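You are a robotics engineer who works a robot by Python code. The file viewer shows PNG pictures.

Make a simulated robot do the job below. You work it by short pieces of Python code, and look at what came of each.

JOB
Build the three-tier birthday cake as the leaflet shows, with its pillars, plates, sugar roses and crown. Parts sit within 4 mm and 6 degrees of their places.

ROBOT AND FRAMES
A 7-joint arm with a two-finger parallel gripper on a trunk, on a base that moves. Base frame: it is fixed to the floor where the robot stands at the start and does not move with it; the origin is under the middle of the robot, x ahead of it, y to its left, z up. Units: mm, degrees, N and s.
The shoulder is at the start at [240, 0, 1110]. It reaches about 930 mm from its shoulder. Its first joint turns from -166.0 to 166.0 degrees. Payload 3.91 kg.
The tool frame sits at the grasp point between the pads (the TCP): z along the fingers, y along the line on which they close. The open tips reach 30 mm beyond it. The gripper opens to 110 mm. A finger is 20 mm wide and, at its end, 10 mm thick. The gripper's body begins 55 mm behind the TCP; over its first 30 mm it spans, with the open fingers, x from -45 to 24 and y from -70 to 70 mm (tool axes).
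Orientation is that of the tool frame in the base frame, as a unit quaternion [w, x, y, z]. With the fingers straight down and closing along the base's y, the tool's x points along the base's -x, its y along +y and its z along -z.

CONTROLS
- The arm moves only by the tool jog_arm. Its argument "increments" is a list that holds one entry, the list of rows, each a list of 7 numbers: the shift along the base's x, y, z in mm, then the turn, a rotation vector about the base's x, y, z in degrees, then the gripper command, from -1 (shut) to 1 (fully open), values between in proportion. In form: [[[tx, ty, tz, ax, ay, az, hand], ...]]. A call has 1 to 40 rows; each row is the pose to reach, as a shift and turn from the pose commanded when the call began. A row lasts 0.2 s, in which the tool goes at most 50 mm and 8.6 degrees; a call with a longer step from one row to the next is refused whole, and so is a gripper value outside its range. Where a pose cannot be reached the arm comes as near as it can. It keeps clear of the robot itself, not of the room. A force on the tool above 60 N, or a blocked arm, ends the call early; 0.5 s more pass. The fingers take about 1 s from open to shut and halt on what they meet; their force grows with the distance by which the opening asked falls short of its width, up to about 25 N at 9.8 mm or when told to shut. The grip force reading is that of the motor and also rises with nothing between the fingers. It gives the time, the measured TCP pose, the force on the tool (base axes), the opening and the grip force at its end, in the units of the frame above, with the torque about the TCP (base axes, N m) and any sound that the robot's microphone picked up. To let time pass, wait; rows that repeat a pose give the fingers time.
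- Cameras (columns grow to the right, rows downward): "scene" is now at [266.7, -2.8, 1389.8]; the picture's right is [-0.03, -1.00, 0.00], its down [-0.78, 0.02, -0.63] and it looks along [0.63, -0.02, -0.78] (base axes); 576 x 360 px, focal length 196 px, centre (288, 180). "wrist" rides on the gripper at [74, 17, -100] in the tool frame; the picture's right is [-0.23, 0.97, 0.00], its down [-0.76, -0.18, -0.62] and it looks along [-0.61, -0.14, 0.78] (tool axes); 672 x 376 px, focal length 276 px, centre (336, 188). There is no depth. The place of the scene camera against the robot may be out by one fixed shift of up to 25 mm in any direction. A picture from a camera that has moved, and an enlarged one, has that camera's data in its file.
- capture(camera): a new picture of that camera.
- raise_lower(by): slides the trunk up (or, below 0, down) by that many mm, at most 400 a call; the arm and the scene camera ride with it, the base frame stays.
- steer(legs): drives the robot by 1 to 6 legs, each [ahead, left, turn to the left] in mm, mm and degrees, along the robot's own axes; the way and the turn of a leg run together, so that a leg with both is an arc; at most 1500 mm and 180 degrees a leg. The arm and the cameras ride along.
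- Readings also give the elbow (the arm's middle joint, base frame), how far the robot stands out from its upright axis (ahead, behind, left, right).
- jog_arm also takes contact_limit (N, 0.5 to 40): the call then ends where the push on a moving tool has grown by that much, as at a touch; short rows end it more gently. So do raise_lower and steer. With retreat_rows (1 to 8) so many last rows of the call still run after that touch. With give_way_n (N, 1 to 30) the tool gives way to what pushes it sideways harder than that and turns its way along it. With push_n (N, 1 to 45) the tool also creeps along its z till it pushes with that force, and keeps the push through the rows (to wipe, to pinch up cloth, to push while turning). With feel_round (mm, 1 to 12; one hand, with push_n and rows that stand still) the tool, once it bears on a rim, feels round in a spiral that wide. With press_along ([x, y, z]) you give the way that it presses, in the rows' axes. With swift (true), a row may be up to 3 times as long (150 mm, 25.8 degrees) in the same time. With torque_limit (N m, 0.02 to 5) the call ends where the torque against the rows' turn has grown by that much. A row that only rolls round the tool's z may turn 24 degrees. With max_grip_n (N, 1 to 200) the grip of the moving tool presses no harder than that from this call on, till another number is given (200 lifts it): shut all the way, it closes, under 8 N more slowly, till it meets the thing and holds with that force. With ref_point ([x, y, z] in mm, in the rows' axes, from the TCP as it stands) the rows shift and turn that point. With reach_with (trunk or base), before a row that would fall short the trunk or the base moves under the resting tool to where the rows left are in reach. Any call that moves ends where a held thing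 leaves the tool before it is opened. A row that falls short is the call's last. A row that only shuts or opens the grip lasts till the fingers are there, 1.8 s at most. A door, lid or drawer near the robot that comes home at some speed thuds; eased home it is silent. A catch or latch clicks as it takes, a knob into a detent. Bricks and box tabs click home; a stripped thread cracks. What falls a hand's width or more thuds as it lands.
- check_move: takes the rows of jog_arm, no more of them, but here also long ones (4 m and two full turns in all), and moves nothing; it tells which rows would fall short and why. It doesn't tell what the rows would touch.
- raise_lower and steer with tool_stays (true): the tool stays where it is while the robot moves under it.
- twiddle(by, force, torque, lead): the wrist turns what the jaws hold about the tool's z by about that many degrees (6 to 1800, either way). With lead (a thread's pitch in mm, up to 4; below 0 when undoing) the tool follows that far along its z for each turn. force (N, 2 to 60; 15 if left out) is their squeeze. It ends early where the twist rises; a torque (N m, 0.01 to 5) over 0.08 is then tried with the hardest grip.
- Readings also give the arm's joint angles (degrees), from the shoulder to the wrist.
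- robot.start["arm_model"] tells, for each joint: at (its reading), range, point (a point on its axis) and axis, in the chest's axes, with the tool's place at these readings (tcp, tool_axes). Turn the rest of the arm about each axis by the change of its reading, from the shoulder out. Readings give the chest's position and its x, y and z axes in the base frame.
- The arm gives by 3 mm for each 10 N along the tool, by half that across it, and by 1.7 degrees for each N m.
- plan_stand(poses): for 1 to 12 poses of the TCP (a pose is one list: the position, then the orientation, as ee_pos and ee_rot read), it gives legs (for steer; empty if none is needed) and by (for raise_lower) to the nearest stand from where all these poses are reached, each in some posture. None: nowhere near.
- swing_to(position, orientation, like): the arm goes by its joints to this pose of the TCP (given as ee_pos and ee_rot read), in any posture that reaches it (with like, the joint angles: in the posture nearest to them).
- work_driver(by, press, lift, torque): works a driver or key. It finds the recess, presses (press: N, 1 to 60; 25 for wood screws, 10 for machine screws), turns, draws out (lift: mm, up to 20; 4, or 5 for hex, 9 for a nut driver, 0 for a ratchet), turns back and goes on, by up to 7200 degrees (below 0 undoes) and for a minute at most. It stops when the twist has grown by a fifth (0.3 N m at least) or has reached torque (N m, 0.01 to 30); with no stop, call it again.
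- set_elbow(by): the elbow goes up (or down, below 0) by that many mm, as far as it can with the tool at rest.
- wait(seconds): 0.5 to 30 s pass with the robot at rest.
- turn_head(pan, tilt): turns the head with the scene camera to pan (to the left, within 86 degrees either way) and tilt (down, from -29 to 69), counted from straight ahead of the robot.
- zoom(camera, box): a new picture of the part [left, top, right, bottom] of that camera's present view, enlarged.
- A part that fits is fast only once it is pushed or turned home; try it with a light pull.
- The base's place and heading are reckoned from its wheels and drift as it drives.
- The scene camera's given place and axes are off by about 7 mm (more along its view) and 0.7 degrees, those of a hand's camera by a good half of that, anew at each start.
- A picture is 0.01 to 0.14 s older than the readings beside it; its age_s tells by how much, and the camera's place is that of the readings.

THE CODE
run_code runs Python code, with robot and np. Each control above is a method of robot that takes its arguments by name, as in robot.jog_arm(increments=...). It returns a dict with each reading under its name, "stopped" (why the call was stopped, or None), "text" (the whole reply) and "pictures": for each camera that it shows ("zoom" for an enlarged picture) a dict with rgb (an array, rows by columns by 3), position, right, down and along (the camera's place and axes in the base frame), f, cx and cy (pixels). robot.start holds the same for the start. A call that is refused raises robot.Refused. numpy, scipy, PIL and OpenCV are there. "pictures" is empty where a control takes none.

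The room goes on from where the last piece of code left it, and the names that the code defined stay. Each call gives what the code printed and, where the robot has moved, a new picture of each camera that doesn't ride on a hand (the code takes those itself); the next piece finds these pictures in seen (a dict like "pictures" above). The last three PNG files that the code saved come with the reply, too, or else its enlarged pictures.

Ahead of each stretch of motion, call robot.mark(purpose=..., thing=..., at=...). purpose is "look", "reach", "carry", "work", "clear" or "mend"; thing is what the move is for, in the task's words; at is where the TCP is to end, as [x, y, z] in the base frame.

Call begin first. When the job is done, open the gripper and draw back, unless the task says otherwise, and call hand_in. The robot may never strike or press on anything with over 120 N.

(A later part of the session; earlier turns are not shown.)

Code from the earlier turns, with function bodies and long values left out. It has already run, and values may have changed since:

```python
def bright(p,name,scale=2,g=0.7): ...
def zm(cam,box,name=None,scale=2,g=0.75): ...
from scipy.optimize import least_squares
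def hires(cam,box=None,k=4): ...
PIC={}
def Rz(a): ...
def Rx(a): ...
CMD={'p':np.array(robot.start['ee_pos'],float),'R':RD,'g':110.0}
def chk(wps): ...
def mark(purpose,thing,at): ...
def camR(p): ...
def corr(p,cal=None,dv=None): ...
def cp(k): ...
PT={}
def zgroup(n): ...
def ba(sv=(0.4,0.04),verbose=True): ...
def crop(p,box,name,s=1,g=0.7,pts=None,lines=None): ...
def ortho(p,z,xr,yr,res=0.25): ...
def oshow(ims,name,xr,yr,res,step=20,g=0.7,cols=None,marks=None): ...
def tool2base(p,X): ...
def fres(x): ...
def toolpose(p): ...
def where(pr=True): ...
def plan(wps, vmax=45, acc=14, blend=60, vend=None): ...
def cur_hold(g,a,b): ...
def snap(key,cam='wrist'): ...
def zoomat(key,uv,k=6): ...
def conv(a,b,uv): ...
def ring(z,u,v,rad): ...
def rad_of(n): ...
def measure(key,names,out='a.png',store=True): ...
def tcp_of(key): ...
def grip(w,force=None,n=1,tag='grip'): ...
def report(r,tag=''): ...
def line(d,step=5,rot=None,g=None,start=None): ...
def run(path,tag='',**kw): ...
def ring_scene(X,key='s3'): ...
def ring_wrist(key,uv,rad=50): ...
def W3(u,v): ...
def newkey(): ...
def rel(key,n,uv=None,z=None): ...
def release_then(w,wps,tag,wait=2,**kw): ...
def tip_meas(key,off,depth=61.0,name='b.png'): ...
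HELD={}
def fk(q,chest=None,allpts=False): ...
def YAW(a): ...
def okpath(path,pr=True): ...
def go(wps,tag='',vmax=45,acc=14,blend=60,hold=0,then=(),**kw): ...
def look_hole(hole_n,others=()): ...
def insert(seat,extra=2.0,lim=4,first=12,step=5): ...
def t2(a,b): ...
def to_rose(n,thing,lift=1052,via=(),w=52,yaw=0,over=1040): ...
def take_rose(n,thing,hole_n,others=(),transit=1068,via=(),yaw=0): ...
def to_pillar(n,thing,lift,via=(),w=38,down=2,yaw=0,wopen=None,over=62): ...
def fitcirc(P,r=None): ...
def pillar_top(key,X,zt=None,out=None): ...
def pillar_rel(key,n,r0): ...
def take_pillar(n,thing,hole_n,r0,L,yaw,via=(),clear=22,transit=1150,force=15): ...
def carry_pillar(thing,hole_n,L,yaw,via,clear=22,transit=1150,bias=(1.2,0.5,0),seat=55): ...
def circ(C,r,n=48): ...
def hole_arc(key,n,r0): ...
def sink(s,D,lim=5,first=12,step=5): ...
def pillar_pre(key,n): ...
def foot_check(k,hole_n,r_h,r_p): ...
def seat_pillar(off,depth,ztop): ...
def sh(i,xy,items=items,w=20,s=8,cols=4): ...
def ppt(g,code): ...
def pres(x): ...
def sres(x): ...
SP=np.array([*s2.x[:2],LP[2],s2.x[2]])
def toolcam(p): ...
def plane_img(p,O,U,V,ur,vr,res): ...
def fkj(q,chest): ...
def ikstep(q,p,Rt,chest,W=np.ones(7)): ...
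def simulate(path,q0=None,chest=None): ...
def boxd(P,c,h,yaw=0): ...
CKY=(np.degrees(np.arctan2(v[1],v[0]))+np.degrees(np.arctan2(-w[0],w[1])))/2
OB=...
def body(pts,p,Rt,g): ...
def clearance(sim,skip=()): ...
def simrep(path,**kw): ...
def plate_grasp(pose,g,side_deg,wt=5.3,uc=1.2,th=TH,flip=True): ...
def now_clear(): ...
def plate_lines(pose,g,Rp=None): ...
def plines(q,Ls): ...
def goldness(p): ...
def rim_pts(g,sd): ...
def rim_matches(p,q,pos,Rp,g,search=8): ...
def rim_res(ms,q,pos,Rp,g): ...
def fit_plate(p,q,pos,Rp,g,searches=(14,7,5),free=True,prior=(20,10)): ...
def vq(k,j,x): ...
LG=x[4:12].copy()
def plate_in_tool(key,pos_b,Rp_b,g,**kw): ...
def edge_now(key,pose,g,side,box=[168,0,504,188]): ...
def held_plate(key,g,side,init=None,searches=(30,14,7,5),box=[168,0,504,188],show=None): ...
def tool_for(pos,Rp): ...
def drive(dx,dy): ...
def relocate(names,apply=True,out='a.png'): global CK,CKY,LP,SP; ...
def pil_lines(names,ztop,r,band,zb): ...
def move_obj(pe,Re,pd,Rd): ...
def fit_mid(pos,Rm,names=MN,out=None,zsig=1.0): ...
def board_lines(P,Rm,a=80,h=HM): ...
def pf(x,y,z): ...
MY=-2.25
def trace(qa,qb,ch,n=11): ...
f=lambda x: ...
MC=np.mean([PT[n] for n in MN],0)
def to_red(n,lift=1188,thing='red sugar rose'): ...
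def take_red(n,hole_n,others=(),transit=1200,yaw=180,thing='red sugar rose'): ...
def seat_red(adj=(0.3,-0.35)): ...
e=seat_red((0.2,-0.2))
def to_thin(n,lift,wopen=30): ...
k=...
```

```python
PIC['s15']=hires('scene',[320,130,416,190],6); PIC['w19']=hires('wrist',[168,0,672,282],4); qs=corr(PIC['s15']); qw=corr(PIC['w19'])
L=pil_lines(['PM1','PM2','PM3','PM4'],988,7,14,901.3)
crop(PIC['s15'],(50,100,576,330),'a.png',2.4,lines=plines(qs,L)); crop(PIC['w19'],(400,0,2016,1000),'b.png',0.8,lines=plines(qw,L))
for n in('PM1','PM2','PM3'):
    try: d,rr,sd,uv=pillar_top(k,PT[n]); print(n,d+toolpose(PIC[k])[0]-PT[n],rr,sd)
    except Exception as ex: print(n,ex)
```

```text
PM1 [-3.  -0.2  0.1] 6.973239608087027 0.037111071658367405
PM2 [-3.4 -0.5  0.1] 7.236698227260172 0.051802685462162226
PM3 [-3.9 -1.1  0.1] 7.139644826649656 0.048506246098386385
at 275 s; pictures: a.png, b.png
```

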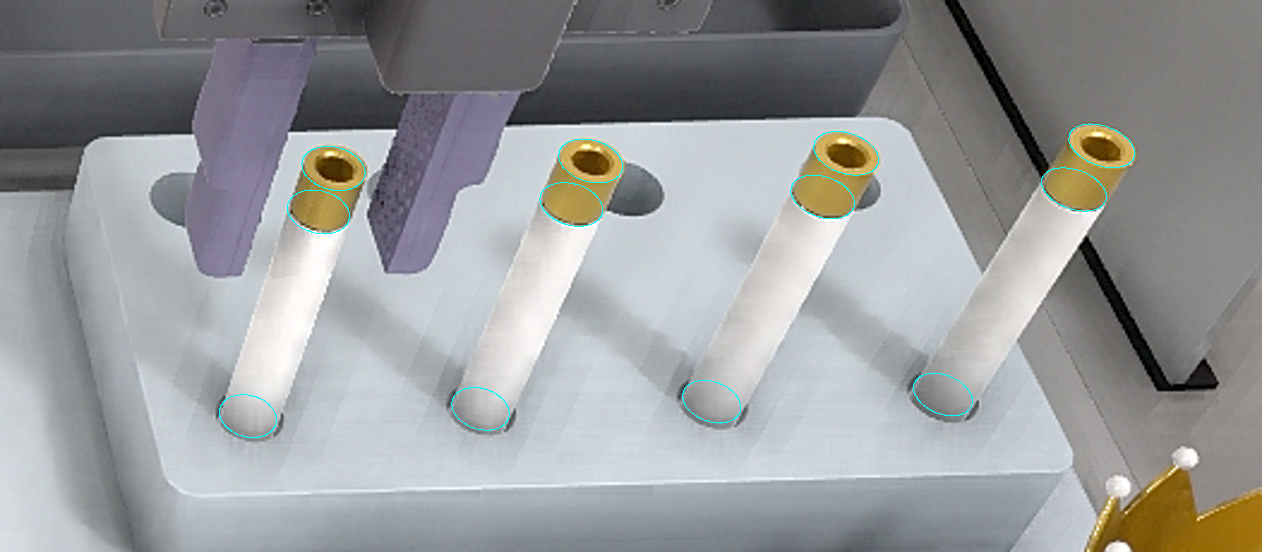

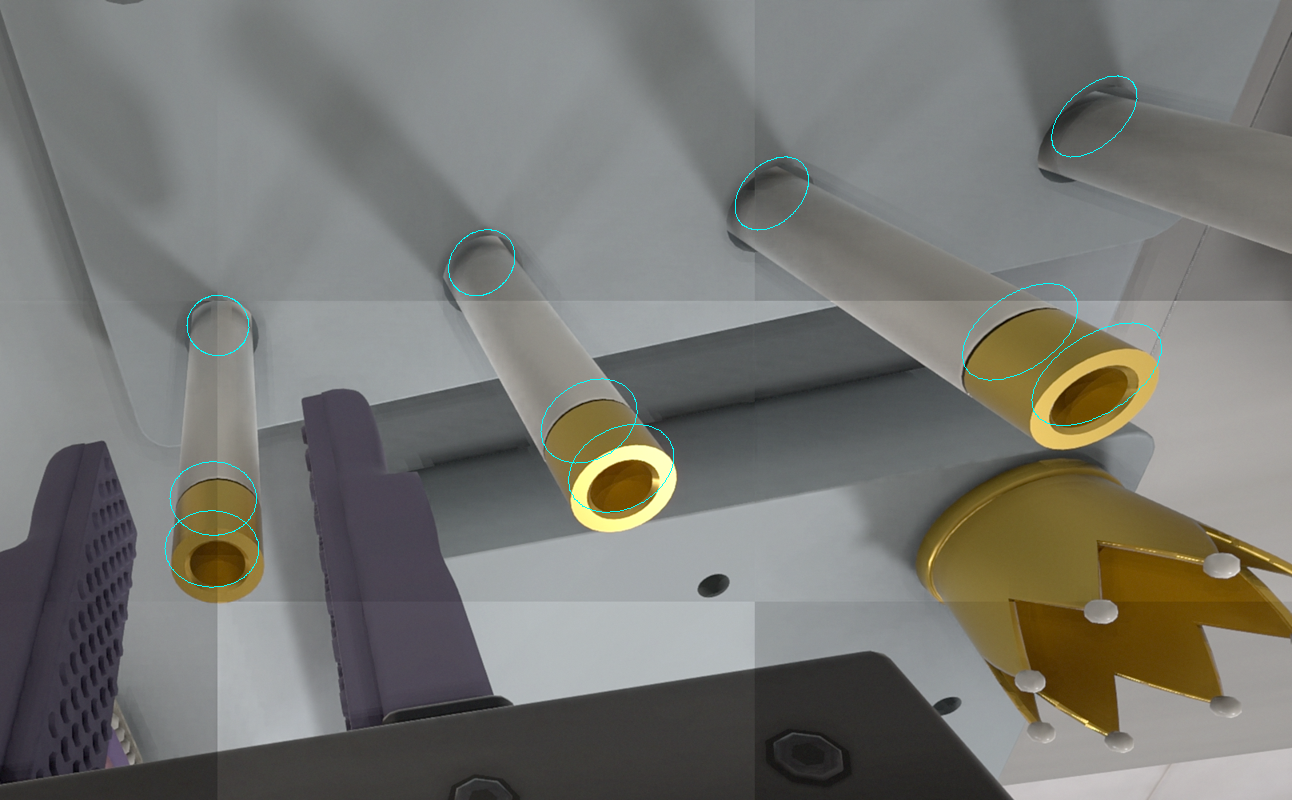

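```python
for i,n in enumerate(('PM1','PM2','PM3','PM4')): PT[n]=np.r_[PT[n][:2]+[-1.9-0.3*i,-0.4-0.2*i],989.5]
def carry_thin(hole_n,via,L=122,clear=18,transit=1256):
    HELD['L']=L; HELD['t']=HELD['top']+L*HELD['axis']
    Rt=toolpose(PIC[k])[1]; d=Rt.apply(HELD['t']); h=PT[hole_n]; tg=np.r_[h[:2]-d[:2],h[2]-d[2]+clear]+[0.3,0,0]; p0=CMD['p'].copy()
    mark('carry','thin pillar',np.r_[tg[:2],h[2]+55])
    dirv=np.r_[tg[:2]-np.array(via[-1])[:2],0]; dirv/=np.linalg.norm(dirv)
    wps=[(p0+[0,0,110],),*[(v,) for v in via],(np.r_[tg[:2],transit]-dirv*20,),(tg,)]
    print('   ',clearance(simulate(plan(wps,blend=50)))[:3])
    go(wps,'carry',blend=50,then=[(np.r_[tg[:2],h[2]+45],None)])
    kk=newkey(); snap(kk); return kk
d=pillar_pre(k,'PM1'); r=grip(0,15)
k=carry_thin('MP_FL',[(730,-100,1250),(705,170,1258)])
off=foot_check(k,'MP_FL',7.65,7)
```

```text
top against tool [-1.6 -0.4 -4.3] 6.89 0.04
grip t=276.6 pos=[779.7, -324.7, 993.7] err=[-0.4 -0.3 -0.6] rerr=[0.34, 0.23, 0.23] F=[-0.4, -0.4, 0.6] T=[0.01, -0.03, -0.01] op=13.8 ff=13.8 stop=None
    mean force: [-0.02, -0.03, 0.08] | stops so far: 1
    [((70.7, 0), ('body', 'thin')), ((93.0, 0), ('wrist', 'thin')), ((100.9, 0), ('body', 'roses'))]
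carry t=281.5 pos=[739.3, 325.2, 1233.9] err=[ 0.   0.4 -0.4] rerr=[0.34, 0.23, 0.23] F=[0.0, -0.2, -0.8] T=[0.03, -0.01, 0.01] op=13.8 ff=14.0 stop=None
    stops so far: 1
    q [-72.4, 111.4, 78.3, 54.0, 79.0, 111.7, 14.3]
hole [ 737.   325.5 1091.2] 7.63 0.03 offset [ -0.4   0.4 -18.8]
at 282 s; pictures: scene, a.png
```

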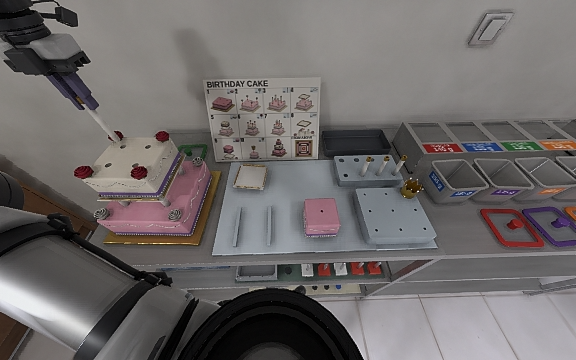

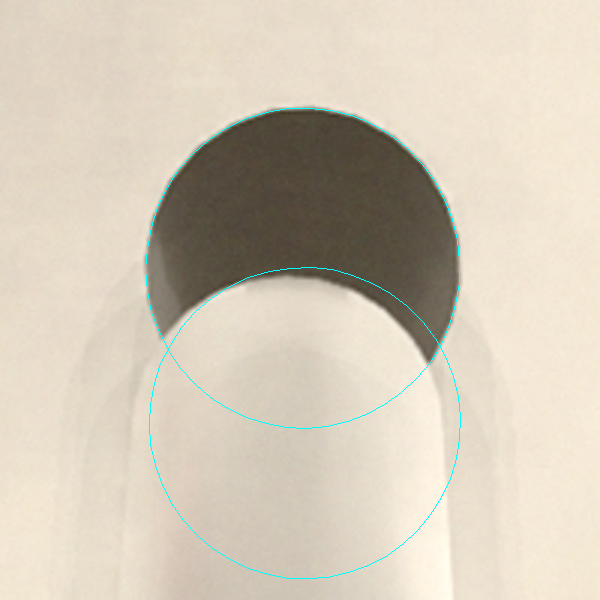

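```python
r=sink((0.0,-0.35),97,first=10); print('top at',r['ee_pos'][2]-HELD['top'][2])
snap('i1'); z=zoomat('i1',(334,150),2.5); bright(z,'a.png',1.3)
```

```text
insert t=286.4 pos=[740.0, 324.4, 1143.3] err=[ 0.7 -0.1  0. ] rerr=[0.34, 0.11, 0.23] F=[0.3, 0.2, 0.4] T=[0.0, 0.02, 0.02] op=13.7 ff=14.0 stop=stopped in row 21: the force on the tool changed by as much as was asked; t
    stops so far: 1
went down 90.6
top at 1139.038388000025
at 286 s; pictures: scene, a.png
```

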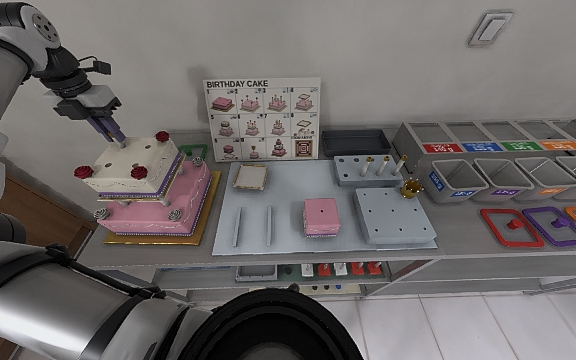

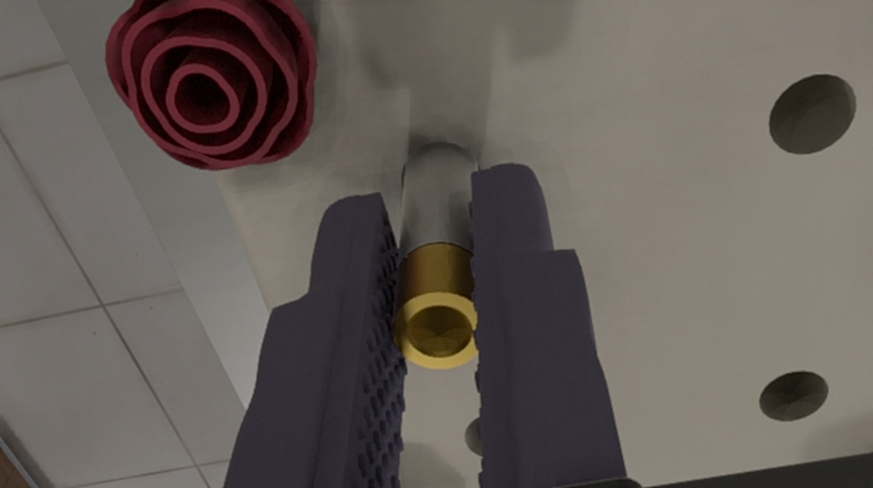

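```python
OB['midtier']=((*MC[:2],1064),(87,87,50),CKY); OB['thinp']=((*MC[:2],1115),(41,41,25),CKY)
k=to_thin('PM2',1205); d=pillar_pre(k,'PM2')
if abs(d[1])<1.7 and abs(d[0])<3.5:
    r=grip(0,15); k=carry_thin('MP_NL',[(720,-130,1250),(690,170,1258)]); off=foot_check(k,'MP_NL',7.65,7)
```

```text
open t=287.1 pos=[740.0, 324.4, 1143.2] err=[ 0.7 -0.1 -0.1] rerr=[0.34, 0.11, 0.23] F=[-0.4, 0.2, -0.5] T=[0.03, 0.0, 0.01] op=29.5 ff=0.0 stop=None
    mean force: [-0.05, 0.05, 0.46] | stops so far: 1
    [((61.5, 22), ('body', 'thin')), ((68.8, 0), ('body', 'thinp')), ((83.8, 22), ('wrist', 'thin'))]
to PM2 t=292.2 pos=[777.8, -383.8, 994.1] err=[-1.  -0.5 -1.4] rerr=[0.46, 0.23, 0.34] F=[-0.9, -0.5, -0.1] T=[0.01, -0.01, -0.01] op=32.3 ff=0.0 stop=None
    stops so far: 1
    q [-13.4, 101.2, 96.0, 89.0, 78.6, 84.8, -74.3]
top against tool [ 2.   0.4 -4.7] 6.9 0.04
grip t=293.4 pos=[778.0, -384.0, 994.1] err=[-0.8 -0.7 -1.4] rerr=[0.46, 0.23, 0.34] F=[0.0, 0.0, -0.7] T=[0.03, 0.01, -0.02] op=13.6 ff=12.6 stop=None
    mean force: [0.17, -0.14, 0.07] | stops so far: 1
    [((72.1, 0), ('body', 'thin')), ((94.4, 0), ('wrist', 'thin')), ((102.0, 0), ('body', 'roses'))]
carry t=298.5 pos=[668.6, 328.0, 1234.2] err=[ 0.8  0.8 -0.5] rerr=[0.46, 0.23, 0.34] F=[-0.4, 0.1, -0.4] T=[-0.03, 0.0, 0.01] op=13.5 ff=15.2 stop=None
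    stops so far: 1
    q [-85.8, 109.4, 72.4, 70.2, 77.0, 112.5, 10.2]
hole [ 668.5  328.5 1089.8] 7.61 0.03 offset [ -1.3   0.1 -17.3]
at 299 s; pictures: scene, a.png
```

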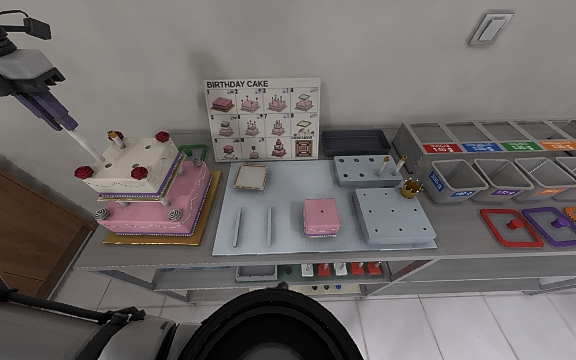

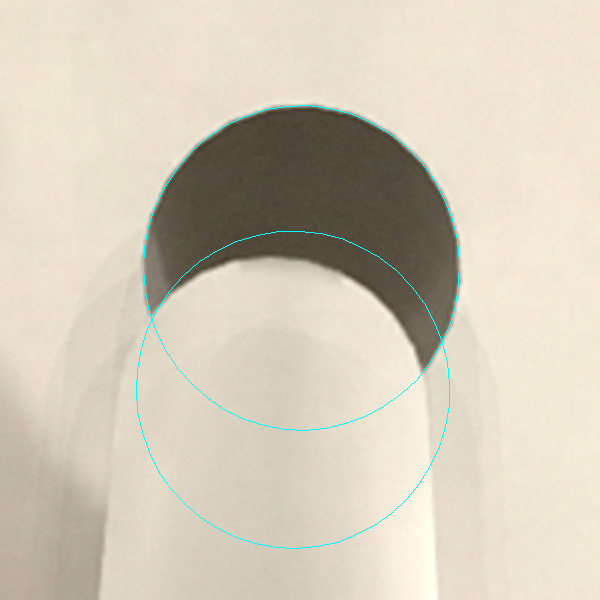

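```python
def adj(off,right_px,down_px): return off[:2]-(right_px*np.array([-0.23,-0.97])+down_px*np.array([-0.97,0.23]))/22.3
def seat_thin(s):
    r=sink(s,-off[2]+77,first=10); top=r['ee_pos'][2]-HELD['top'][2]; print('top at',top); return abs(top-1139)<2.5
if seat_thin(adj(off,-21,25)):
    k=to_thin('PM3',1205); d=pillar_pre(k,'PM3')
    if abs(d[1])<1.7 and abs(d[0])<3.5:
        r=grip(0,15); k=carry_thin('MP_FR',[(735,-180,1250),(715,120,1258)]); off=foot_check(k,'MP_FR',7.65,7)
```

```text
insert t=303.3 pos=[666.8, 326.6, 1144.2] err=[-0.5  0.4  0. ] rerr=[0.46, 0.23, 0.34] F=[0.4, -1.2, 0.5] T=[0.01, -0.01, 0.01] op=13.5 ff=15.0 stop=stopped in row 20: the force on the tool changed by as much as was asked; t
    stops so far: 1
went down 90.0
top at 1139.510605575171
open t=304.0 pos=[666.8, 326.6, 1144.2] err=[-0.5  0.4  0. ] rerr=[0.46, 0.23, 0.34] F=[-0.1, -0.1, 0.7] T=[0.01, 0.02, -0.03] op=30.3 ff=0.1 stop=None
    mean force: [0.16, -0.14, 0.32] | stops so far: 1
    [((61.5, 24), ('body', 'thin')), ((69.3, 0), ('body', 'thinp')), ((83.8, 24), ('wrist', 'thin'))]
to PM3 t=309.4 pos=[779.0, -442.8, 995.0] err=[-0.4 -1.1 -0.5] rerr=[0.57, 0.23, 0.23] F=[-0.5, -0.7, 0.2] T=[-0.03, 0.0, -0.02] op=31.7 ff=0.0 stop=None
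    stops so far: 1
    q [-3.9, 102.1, 98.9, 80.3, 76.5, 84.1, -74.7]
top against tool [ 1.7  1.4 -6. ] 6.91 0.04
grip t=310.8 pos=[779.0, -442.6, 995.2] err=[-0.4 -0.9 -0.3] rerr=[0.46, 0.23, 0.23] F=[-0.3, -0.4, -0.4] T=[0.02, 0.0, 0.0] op=13.2 ff=14.5 stop=None
    mean force: [-0.08, 0.12, 0.02] | stops so far: 1
    [((71.8, 0), ('body', 'thin')), ((94.1, 0), ('wrist', 'thin')), ((101.9, 0), ('body', 'roses'))]
carry t=315.8 pos=[733.2, 256.7, 1236.7] err=[-0.4 -0.1  0.7] rerr=[0.23, 0.23, 0.23] F=[0.2, -0.1, 0.1] T=[-0.01, 0.0, -0.03] op=13.2 ff=14.1 stop=None
    stops so far: 1
    q [-76.6, 110.7, 73.6, 70.4, 75.1, 111.7, 0.5]
hole [ 734.7  257.3 1090.3] 7.63 0.03 offset [  0.    0.8 -19. ]
at 316 s; pictures: scene, a.png
```

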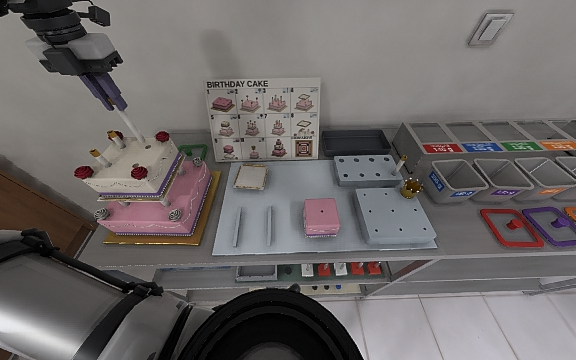

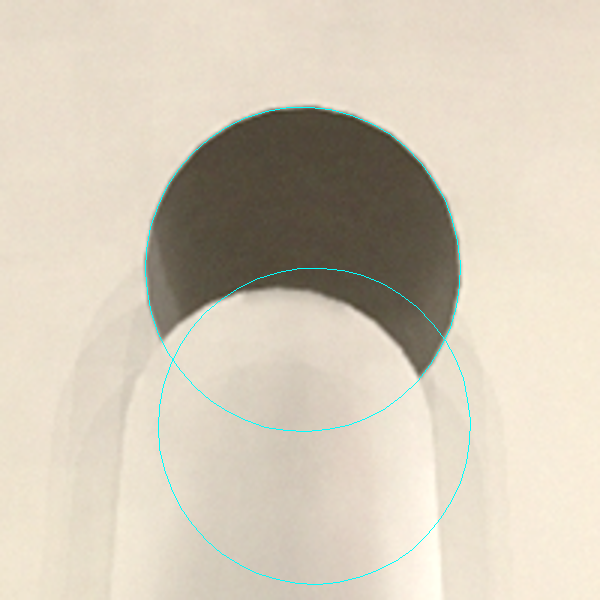

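```python
print(adj(off,-35,19))
if seat_thin(adj(off,-35,19)):
    PT['PM4']=PT['PM4']+[1.2,0.8,0]
    k=to_thin('PM4',1205); d=pillar_pre(k,'PM4')
    if abs(d[1])<1.7 and abs(d[0])<3.5:
        r=grip(0,15); k=carry_thin('MP_NR',[(720,-220,1250),(690,120,1260)]); off=foot_check(k,'MP_NR',7.65,7)
```

```text
[ 0.5 -1. ]
insert t=320.7 pos=[733.7, 256.2, 1145.5] err=[-0.4  0.3  0. ] rerr=[0.34, 0.23, 0.23] F=[-0.3, 0.2, 1.1] T=[0.02, 0.01, 0.02] op=13.2 ff=14.6 stop=stopped in row 21: the force on the tool changed by as much as was asked; t
    stops so far: 1
went down 91.2
top at 1139.5350074582548
open t=321.2 pos=[733.7, 256.2, 1145.4] err=[-0.4  0.3 -0.1] rerr=[0.34, 0.23, 0.23] F=[-0.1, 0.6, -1.2] T=[-0.01, -0.05, 0.0] op=30.3 ff=0.1 stop=None
    mean force: [-0.19, 0.22, 0.04] | stops so far: 1
    [((61.5, 23), ('body', 'thin')), ((70.9, 0), ('body', 'thinp')), ((83.8, 23), ('wrist', 'thin'))]
to PM4 t=326.8 pos=[781.1, -499.8, 994.2] err=[-0.1 -0.4 -1.3] rerr=[0.34, 0.11, 0.23] F=[-0.5, 0.1, 0.2] T=[0.01, -0.01, 0.0] op=32.3 ff=0.1 stop=None
    stops so far: 1
    q [5.7, 101.3, 100.7, 69.6, 75.7, 84.5, -73.4]
top against tool [ 0.4  0.5 -4.8] 6.9 0.04
grip t=328.2 pos=[781.1, -499.7, 994.3] err=[-0.1 -0.3 -1.2] rerr=[0.23, 0.11, 0.23] F=[0.0, 0.3, 0.6] T=[0.03, -0.04, 0.01] op=13.6 ff=15.4 stop=None
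    mean force: [-0.02, -0.11, 0.02] | stops so far: 1
    [((72.1, 0), ('body', 'thin')), ((94.4, 0), ('wrist', 'thin')), ((102.6, 0), ('body', 'roses'))]
carry t=333.4 pos=[667.6, 257.7, 1233.5] err=[ 0.6 -1.7 -1.3] rerr=[0.23, -0.0, 0.23] F=[-1.0, -0.8, 0.1] T=[0.01, 0.02, -0.01] op=13.5 ff=14.9 stop=None
    stops so far: 1
    q [-88.4, 109.8, 69.7, 83.2, 71.7, 111.4, -1.8]
hole [ 667.7  259.8 1090. ] 7.58 0.03 offset [ -0.3   0.1 -16.7]
at 333 s; pictures: scene, a.png
```

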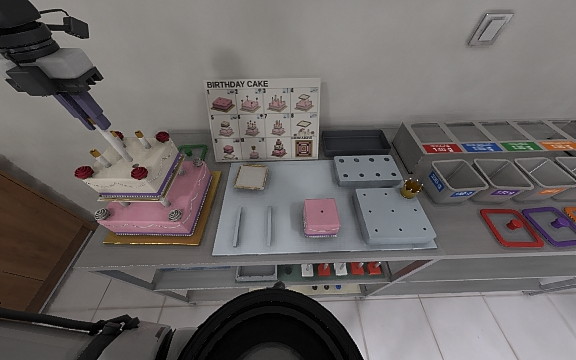

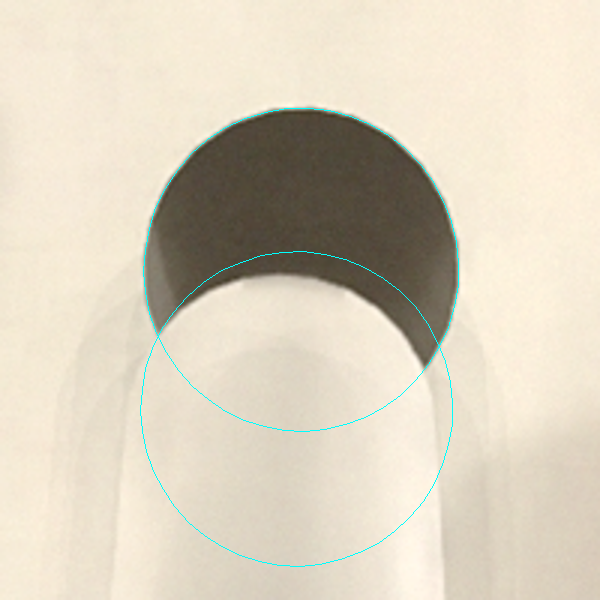

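```python
print(seat_thin(adj(off,-16,21)))
PIC['s16']=hires('scene',[204,155,300,275],6); qs=corr(PIC['s16'])
SG=LG.copy(); SG[0]=55.0; SG[2]=43.9
sp,sR=fit_plate(PIC['s16'],qs,SP[:3],Rz(SP[3]),SG,(8,5,3),prior=(1.0,0.3)); print(SP,sp,sR.as_euler('xyz',degrees=True))
# size check with the height held
ms=rim_matches(PIC['s16'],qs,sp,sR,SG,4)
def f(x):
    g=SG.copy(); g[0]=x[3]; g[2]=x[4]; return rim_res(ms,qs,np.array([x[0],x[1],882.3]),Rz(x[2]),g)
s=least_squares(f,[sp[0],sp[1],-7,55,44],loss='soft_l1'); print(np.round(s.x,2),np.std(s.fun)); SP=np.array([s.x[0],s.x[1],882.3,s.x[2]]); SG[0]=s.x[3]; SG[2]=s.x[4]
xr,yr=(500,880),(-110,180); oshow([ortho(qs,882.3,xr,yr,0.4)],'a.png',xr,yr,0.4)
```

```text
insert t=338.1 pos=[667.1, 258.4, 1145.3] err=[-0.3 -0.1  0. ] rerr=[0.34, -0.0, 0.34] F=[-0.3, 0.4, 1.3] T=[0.02, -0.02, -0.02] op=13.5 ff=15.4 stop=stopped in row 20: the force on the tool changed by as much as was asked; t
    stops so far: 1
went down 88.2
top at 1140.5089696607483
True
fit n 368 {'F': 92, 'N': 92, 'L': 92, 'R': 92} med 0.25 sd [0.36, 0.12, 0.43, 0.13, 0.09, 0.08]
[801.1  17.9 882.6  -6.7] [801.   18.5 882.2] [ 0.1  0.1 -6.8]
[801.   18.5  -6.8  55.   43.5] 0.3294442452061393
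at 338 s; pictures: scene, a.png
```

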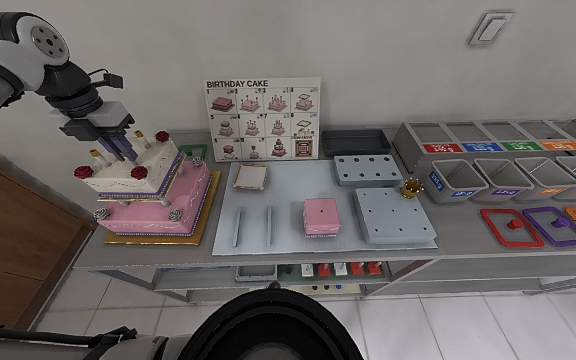

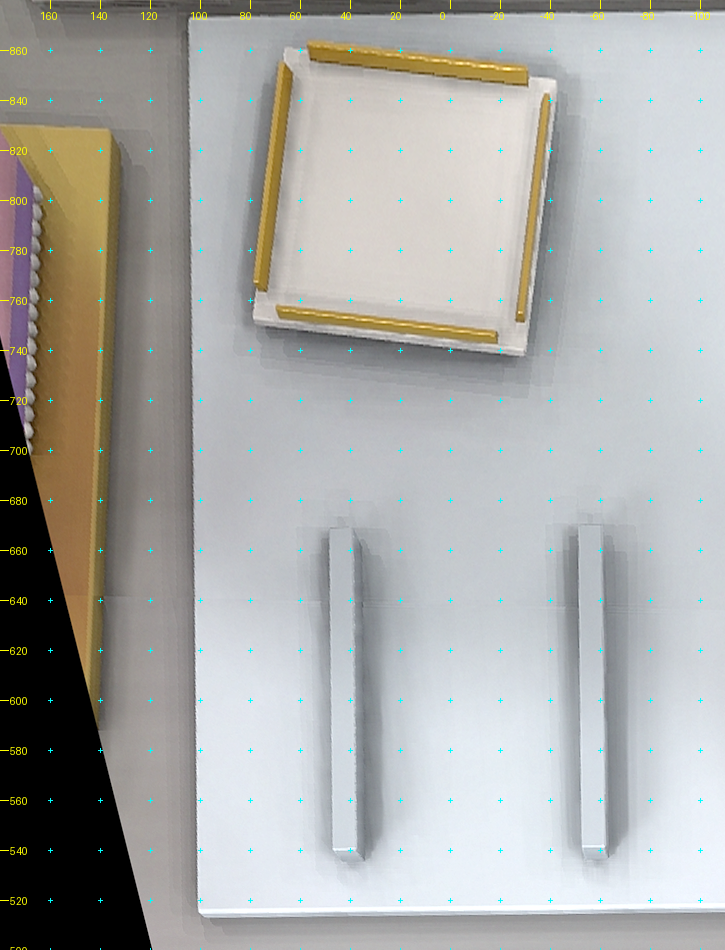

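```python
TH=49.0
gp,gR,gw,gu=plate_grasp(SP,SG,180,wt=4.8,uc=3.3,th=TH); fw=Rz(SP[3]).apply([1,0,0]); ga=fw*np.cos(np.radians(27))-np.array([0,0,1])*np.sin(np.radians(27)); print(gp,gw,gR.apply([1,0,0]))
OB['risers']=((605,-8,875),(65,56,7.5),0)
p0=CMD['p'].copy()
wps=[(np.r_[p0[:2],1205],),((690,50,1195),Rz(45)*Rx(-12)*YAW(180)),(gp-ga*30+[0,0,70],gR,15),(gp-ga*22,)]
simrep(plan(wps,blend=45)+[(gp,gR,15)])
mark('clear','thin pillar',np.r_[p0[:2],1205]); grip(30,tag='open'); mark('reach','small plate',gp)
wps[2]=(gp-ga*30+[0,0,70],gR,15)
r=go(wps,'pre-plate',blend=45,then=[(gp,None)]); now_clear()
t,Rt=toolpose(snap('tmp')); A,B=held_plate('e7',SG,180,(Rt.inv().apply(SP[:3]-t),Rt.inv()*Rz(SP[3])),show='a.png')
```

```text
[729.6  27.  901.3] [ 0.7 -0.1 -0.7] [ 0.1  1.  -0. ]
rows 21 max err 0.0 q end [ -96.6   81.8  109.9  135.3  147.2   45.2 -142.5] 
  min [-101.    81.8   70.5   87.8   55.5   41.3 -142.7] max [-90.1 115.5 109.9 142.2 147.2 106.2  -2.4] elbow [ 287.9  255.5 1096.8]
   [((2.1, 20), ('body', 'risers')), ((18.1, 20), ('body', 'mat')), ((22.6, 20), ('body', 'table')), ((33.2, 19), ('cam', 'bottom')), ((52.3, 20), ('wrist', 'risers')), ((57.2, 14), ('cam', 'midtier'))]
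open t=338.9 pos=[667.1, 258.4, 1145.3] err=[-0.3 -0.1  0. ] rerr=[0.34, -0.0, 0.34] F=[-0.2, 0.4, 0.0] T=[-0.02, 0.0, -0.01] op=30.6 ff=0.1 stop=None
    mean force: [0.0, 0.03, 0.21] | stops so far: 1
pre-plate t=343.3 pos=[709.9, 28.4, 910.1] err=[-0.3 -0.9 -1.2] rerr=[-0.31, 0.24, -0.1] F=[-0.3, 0.2, -0.1] T=[0.01, 0.0, -0.02] op=14.5 ff=0.0 stop=None
    stops so far: 1
    q [-102.6, 73.3, 107.0, 138.1, 142.6, 50.9, -130.8]
elbow [ 254.2  240.4 1046.7] [((8.0, 0), ('body', 'risers')), ((23.7, 0), ('body', 'mat')), ((28.2, 0), ('body', 'table')), ((36.2, 0), ('cam', 'bottom')), ((58.2, 0), ('wrist', 'risers')), ((70.1, 0), ('cam', 'midtier'))]
fit n 228 {'F': 85, 'N': 46, 'L': 27, 'R': 70} med 0.47 sd [0.05, 0.02, 0.17, 0.04, 0.07, 0.03]
A [1.42, 0.83, 47.9] B [1.37, 9.33, 44.55] base [801.8  18.6 881.8] [-0.08, 0.27, -6.86]
at 343 s; pictures: scene, a.png
```

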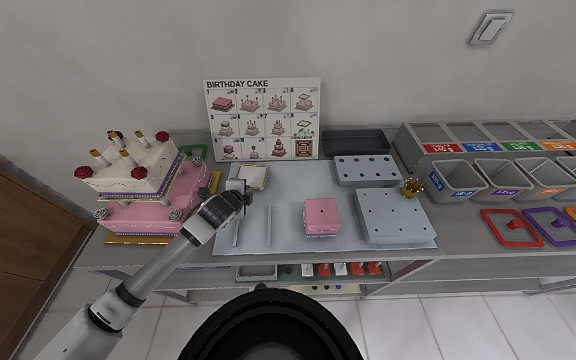

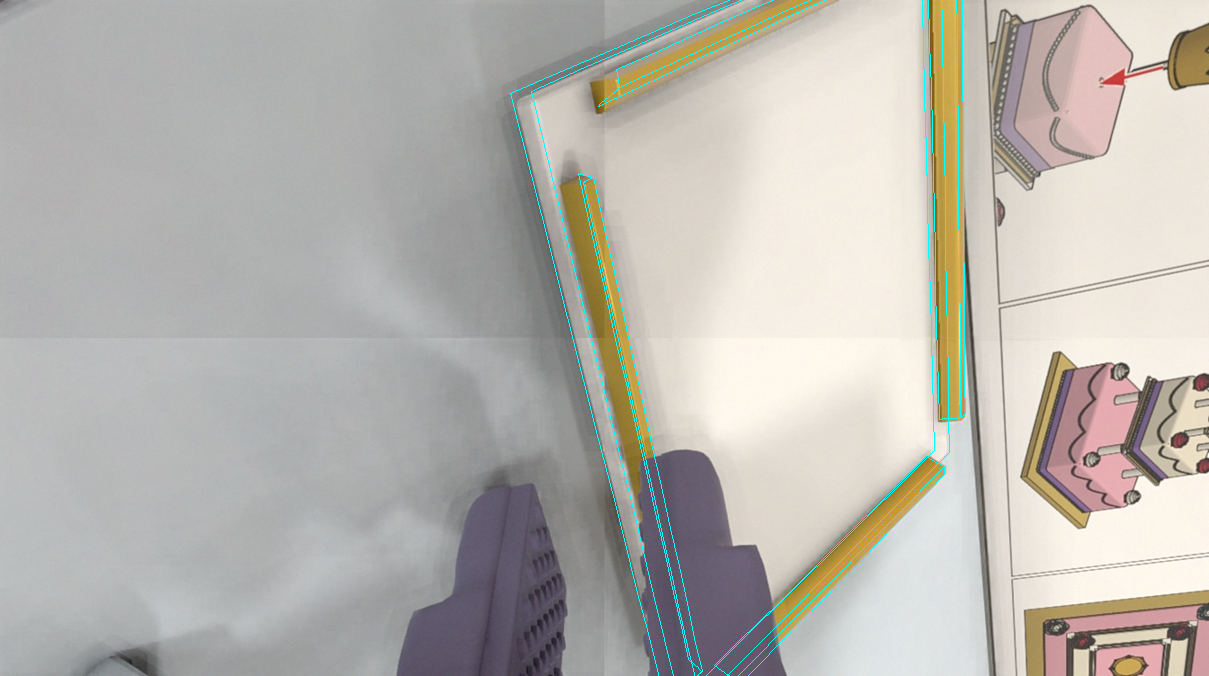

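```python
d=CMD['R'].apply([A[0],A[1]+6.1,A[2]-27.4]); pt0=HELD['pt']-CMD['R'].inv().apply(d)
r=run(line(d,3.5),'in',contact_limit=2.5)
A,B=held_plate('e7',SG,180,(pt0,HELD['Rpt'])); zm('wrist',[290,110,380,180],'a.png',g=0.6)
```

```text
in t=345.1 pos=[729.6, 28.3, 902.7] err=[-0.6 -0.  -0.4] rerr=[-0.3, 0.39, -0.1] F=[1.3, 0.0, -0.3] T=[0.04, -0.02, -0.02] op=14.5 ff=0.0 stop=None
    stops so far: 1
fit n 257 {'F': 92, 'N': 70, 'L': 37, 'R': 58} med 0.34 sd [0.04, 0.01, 0.13, 0.04, 0.04, 0.03]
A [0.02, -6.85, 28.14] B [-0.03, 1.64, 24.78] base [800.5  19.1 883.3] [0.01, 0.39, -6.78]
at 345 s; pictures: scene, a.png
```

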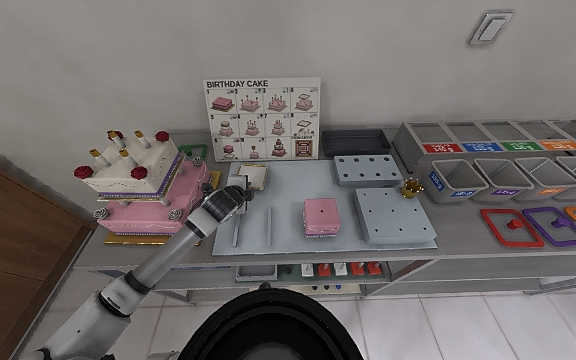

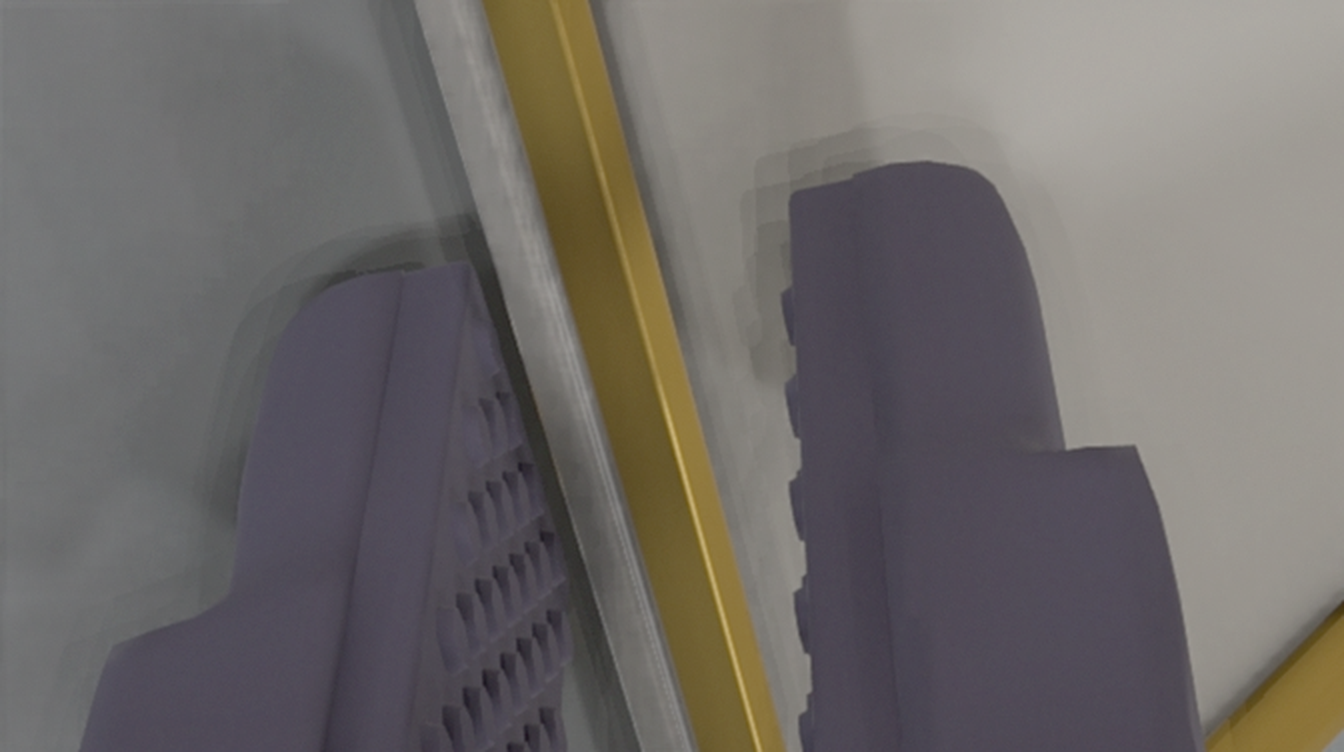

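```python
r=grip(0,15,n=1)
i0=(HELD['pt']+[0,2.6,0],HELD['Rpt']); A,B=held_plate('e8',SG,180,i0)
if 7<r['opening']<9.5 and A[2]<28.9:
    mark('carry','small plate',[MC[0]-72,MC[1],1160])
    r=go([(CMD['p']+[0,0,60],)],'lift',vmax=20,acc=6); A,B=held_plate('e8',SG,180,show='a.png'); now_clear()
```

```text
grip t=346.1 pos=[729.3, 28.8, 901.5] err=[-0.9  0.5 -1.6] rerr=[-0.3, 0.39, -0.1] F=[0.4, 0.2, -0.3] T=[0.0, 0.0, 0.03] op=8.2 ff=13.9 stop=None
    mean force: [0.36, -0.09, 0.15] | stops so far: 1
fit n 240 {'F': 92, 'N': 47, 'L': 38, 'R': 63} med 0.44 sd [0.04, 0.02, 0.13, 0.03, 0.04, 0.03]
A [-1.03, -4.21, 28.9] B [-1.07, 4.33, 25.67] base [801.5  17.2 883.2] [0.07, 1.29, -6.84]
at 346 s; pictures: scene, 870_zoom.png, 871_zoom.png, 872_zoom.png
```

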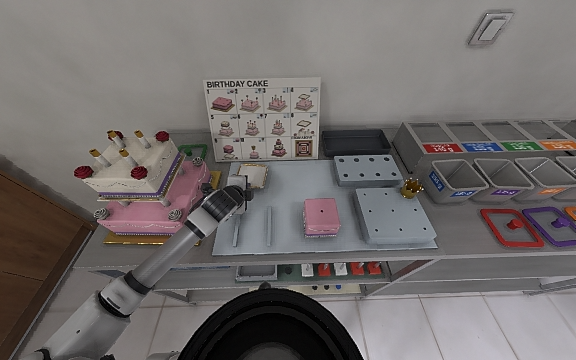

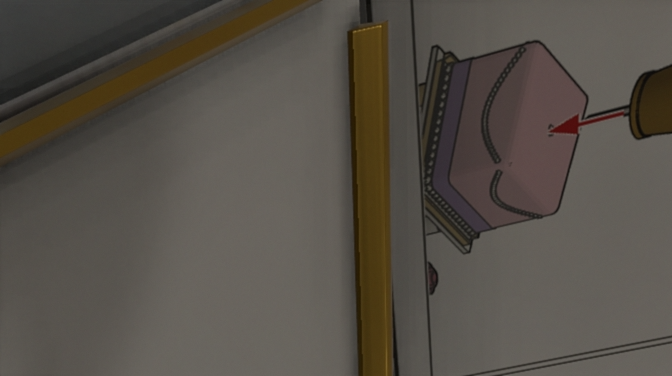

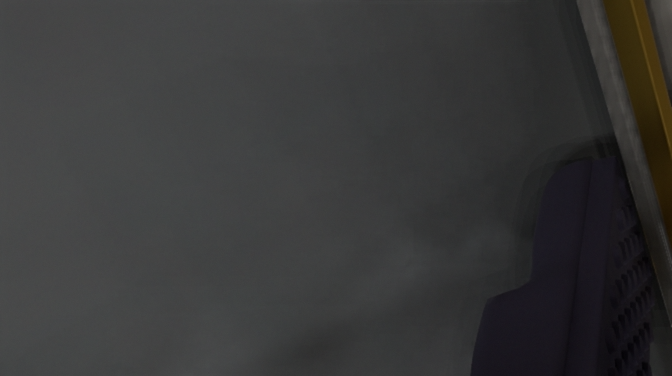

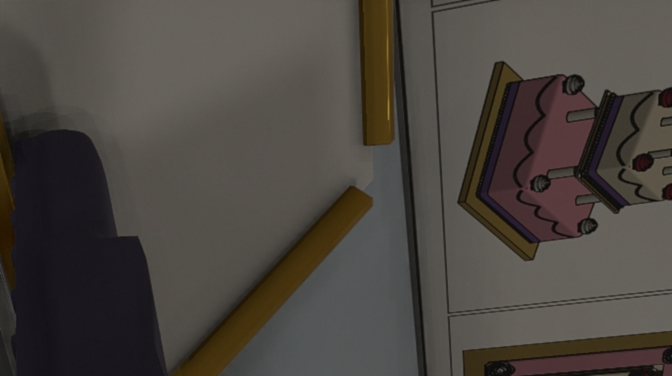

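```python
mark('carry','small plate',[MC[0]-72,MC[1],1160])
r=go([(CMD['p']+[0,0,22],)],'lift',vmax=10,acc=5); A,B=held_plate('e8',SG,180,show='a.png'); now_clear()
```

```text
lift t=347.2 pos=[729.8, 29.0, 924.6] err=[-0.4  0.7 -0.5] rerr=[-0.23, 0.39, -0.25] F=[0.5, 0.0, -0.7] T=[-0.02, 0.04, -0.05] op=7.9 ff=13.7 stop=None
    stops so far: 1
    q [-98.5, 74.5, 103.2, 136.1, 139.7, 52.2, -131.6]
fit n 238 {'F': 90, 'N': 47, 'L': 38, 'R': 63} med 0.37 sd [0.03, 0.02, 0.12, 0.03, 0.04, 0.03]
A [-1.06, -4.23, 29.0] B [-1.09, 4.32, 25.76] base [802.7  19.3 906.2] [0.06, 1.16, -6.61]
elbow [ 279.   245.5 1055.4] [((23.3, 0), ('body', 'risers')), ((37.9, 0), ('cam', 'bottom')), ((39.1, 0), ('body', 'mat')), ((43.6, 0), ('body', 'table')), ((69.4, 0), ('cam', 'midtier')), ((73.5, 0), ('wrist', 'risers'))]
at 347 s; pictures: scene, a.png
```

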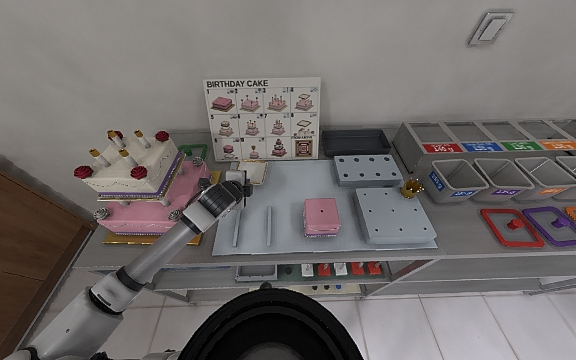

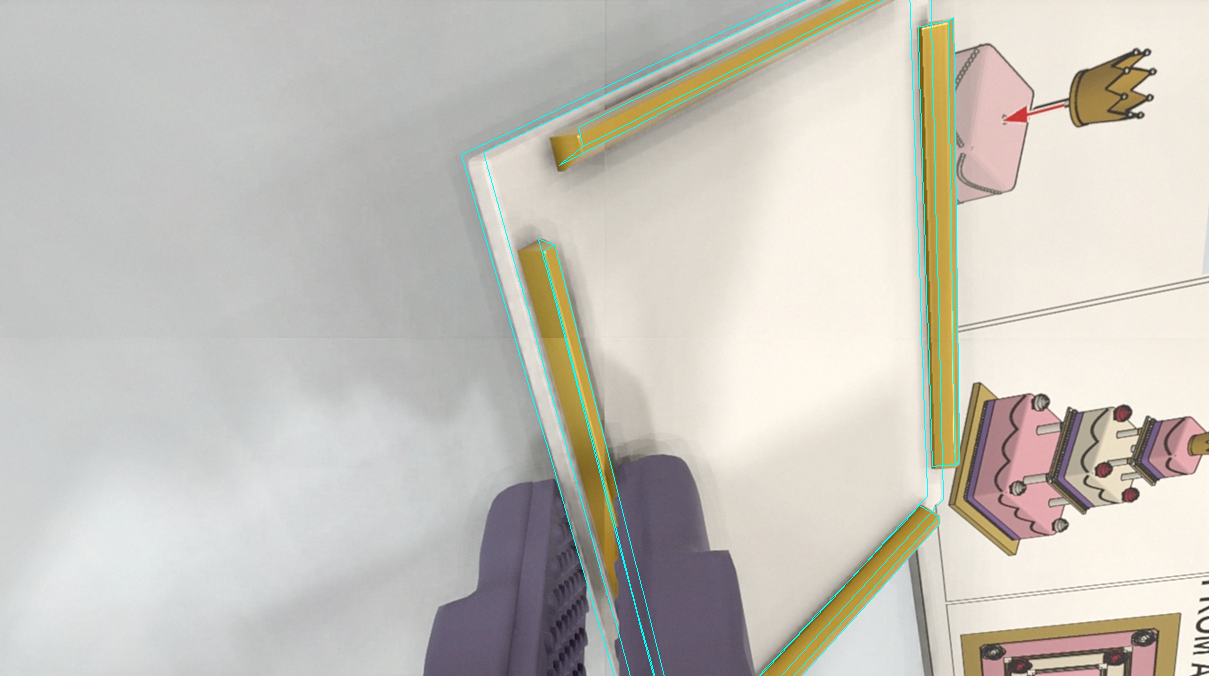

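```python
MYc=MY+0.15
r=go([(np.r_[CMD['p'][0]-20,CMD['p'][1],1205],)],'lift',vmax=40,acc=8); now_clear()
A,B=held_plate('e8',SG,180)
if A[2]<29.5:
    hp,hR=tool_for([MC[0],MC[1],1143.5+25],Rz(MYc)); dR=hR*toolpose(PIC['e8'])[1].inv(); hRc=dR*CMD['R']
    wps=[(np.r_[hp[0]+5,hp[1]-25,1207],hRc),(hp,)]
    simrep(plan(wps,35,8,30))
    r=go(wps,'carry',vmax=35,acc=8,blend=30,then=[(hp-[0,0,30],None)]); now_clear()
    A,B=held_plate('e9',SG,180,box=[0,0,672,282]); qw=corr(PIC['e9'])
    MPN=['MP_NL','MP_NR','MP_FL','MP_FR']
    crop(PIC['e9'],(400,0,2000,1000),'a.png',0.85,lines=plines(qw,pil_lines(MPN,1139.5,7,14,1090)))
    PIC['s17']=hires('scene',[70,100,166,160],6); qs=corr(PIC['s17']); crop(PIC['s17'],(0,0,576,360),'b.png',2.2,lines=plines(qs,pil_lines(MPN,1139.5,7,14,1090)))
```

```text
lift t=350.2 pos=[710.3, 29.2, 1204.1] err=[ 0.1  0.9 -0.9] rerr=[-0.23, 0.39, -0.25] F=[0.4, 0.1, -1.0] T=[-0.01, 0.06, 0.02] op=7.9 ff=14.0 stop=None
    stops so far: 1
    q [-96.4, 97.5, 60.4, 133.6, 91.7, 65.6, -128.1]
elbow [ 285.8  256.3 1226.3] [((159.4, 0), ('cam', 'midtier')), ((162.9, 0), ('body', 'midtier')), ((167.3, 0), ('cam', 'thinp')), ((190.8, 0), ('wrist', 'midtier')), ((194.8, 0), ('fore', 'midtier')), ((199.4, 0), ('body', 'thinp'))]
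fit n 240 {'F': 92, 'N': 47, 'L': 38, 'R': 63} med 0.32 sd [0.03, 0.02, 0.12, 0.03, 0.04, 0.03]
A [-1.0, -4.23, 29.08] B [-1.03, 4.31, 25.83] base [ 783.5   17.9 1184. ] [-0.21, 1.21, -6.74]
rows 13 max err 0.0 q end [-115.4   81.9   59.5  111.3   80.6   71.4  -83.1] 
  min [-115.4   81.9   58.   111.3   80.2   65.6 -127.2] max [-97.5  97.1  59.8 133.4  91.6  71.4 -83.1] elbow [ 168.4  237.8 1129.1]
   [((81.5, 5), ('body', 'midtier')), ((102.7, 6), ('body', 'thinp')), ((126.0, 12), ('wrist', 'midtier')), ((129.3, 4), ('cam', 'thinp')), ((133.3, 12), ('wrist', 'thinp')), ((136.5, 12), ('cam', 'midtier'))]
carry t=353.3 pos=[627.2, 295.4, 1186.8] err=[-0.7 -0.3  0.3] rerr=[-0.04, 0.34, -0.07] F=[-0.2, 1.0, 0.7] T=[0.0, 0.02, 0.05] op=7.9 ff=13.9 stop=None
    stops so far: 1
    q [-115.1, 81.8, 59.9, 111.4, 80.6, 71.4, -83.0]
elbow [ 170.1  238.3 1128.2] [((88.1, 0), ('body', 'midtier')), ((106.3, 0), ('body', 'thinp')), ((121.9, 0), ('wrist', 'midtier')), ((129.0, 0), ('wrist', 'thinp')), ((131.9, 0), ('cam', 'midtier')), ((142.4, 0), ('cam', 'thinp'))]
fit n 245 {'F': 89, 'N': 47, 'L': 38, 'R': 71} med 0.41 sd [0.03, 0.02, 0.11, 0.03, 0.04, 0.03]
A [-1.01, -4.23, 29.12] B [-1.03, 4.3, 25.87] base [ 701.9  291.8 1168.6] [0.28, -0.23, -2.06]
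at 353 s; pictures: scene, a.png, b.png
```

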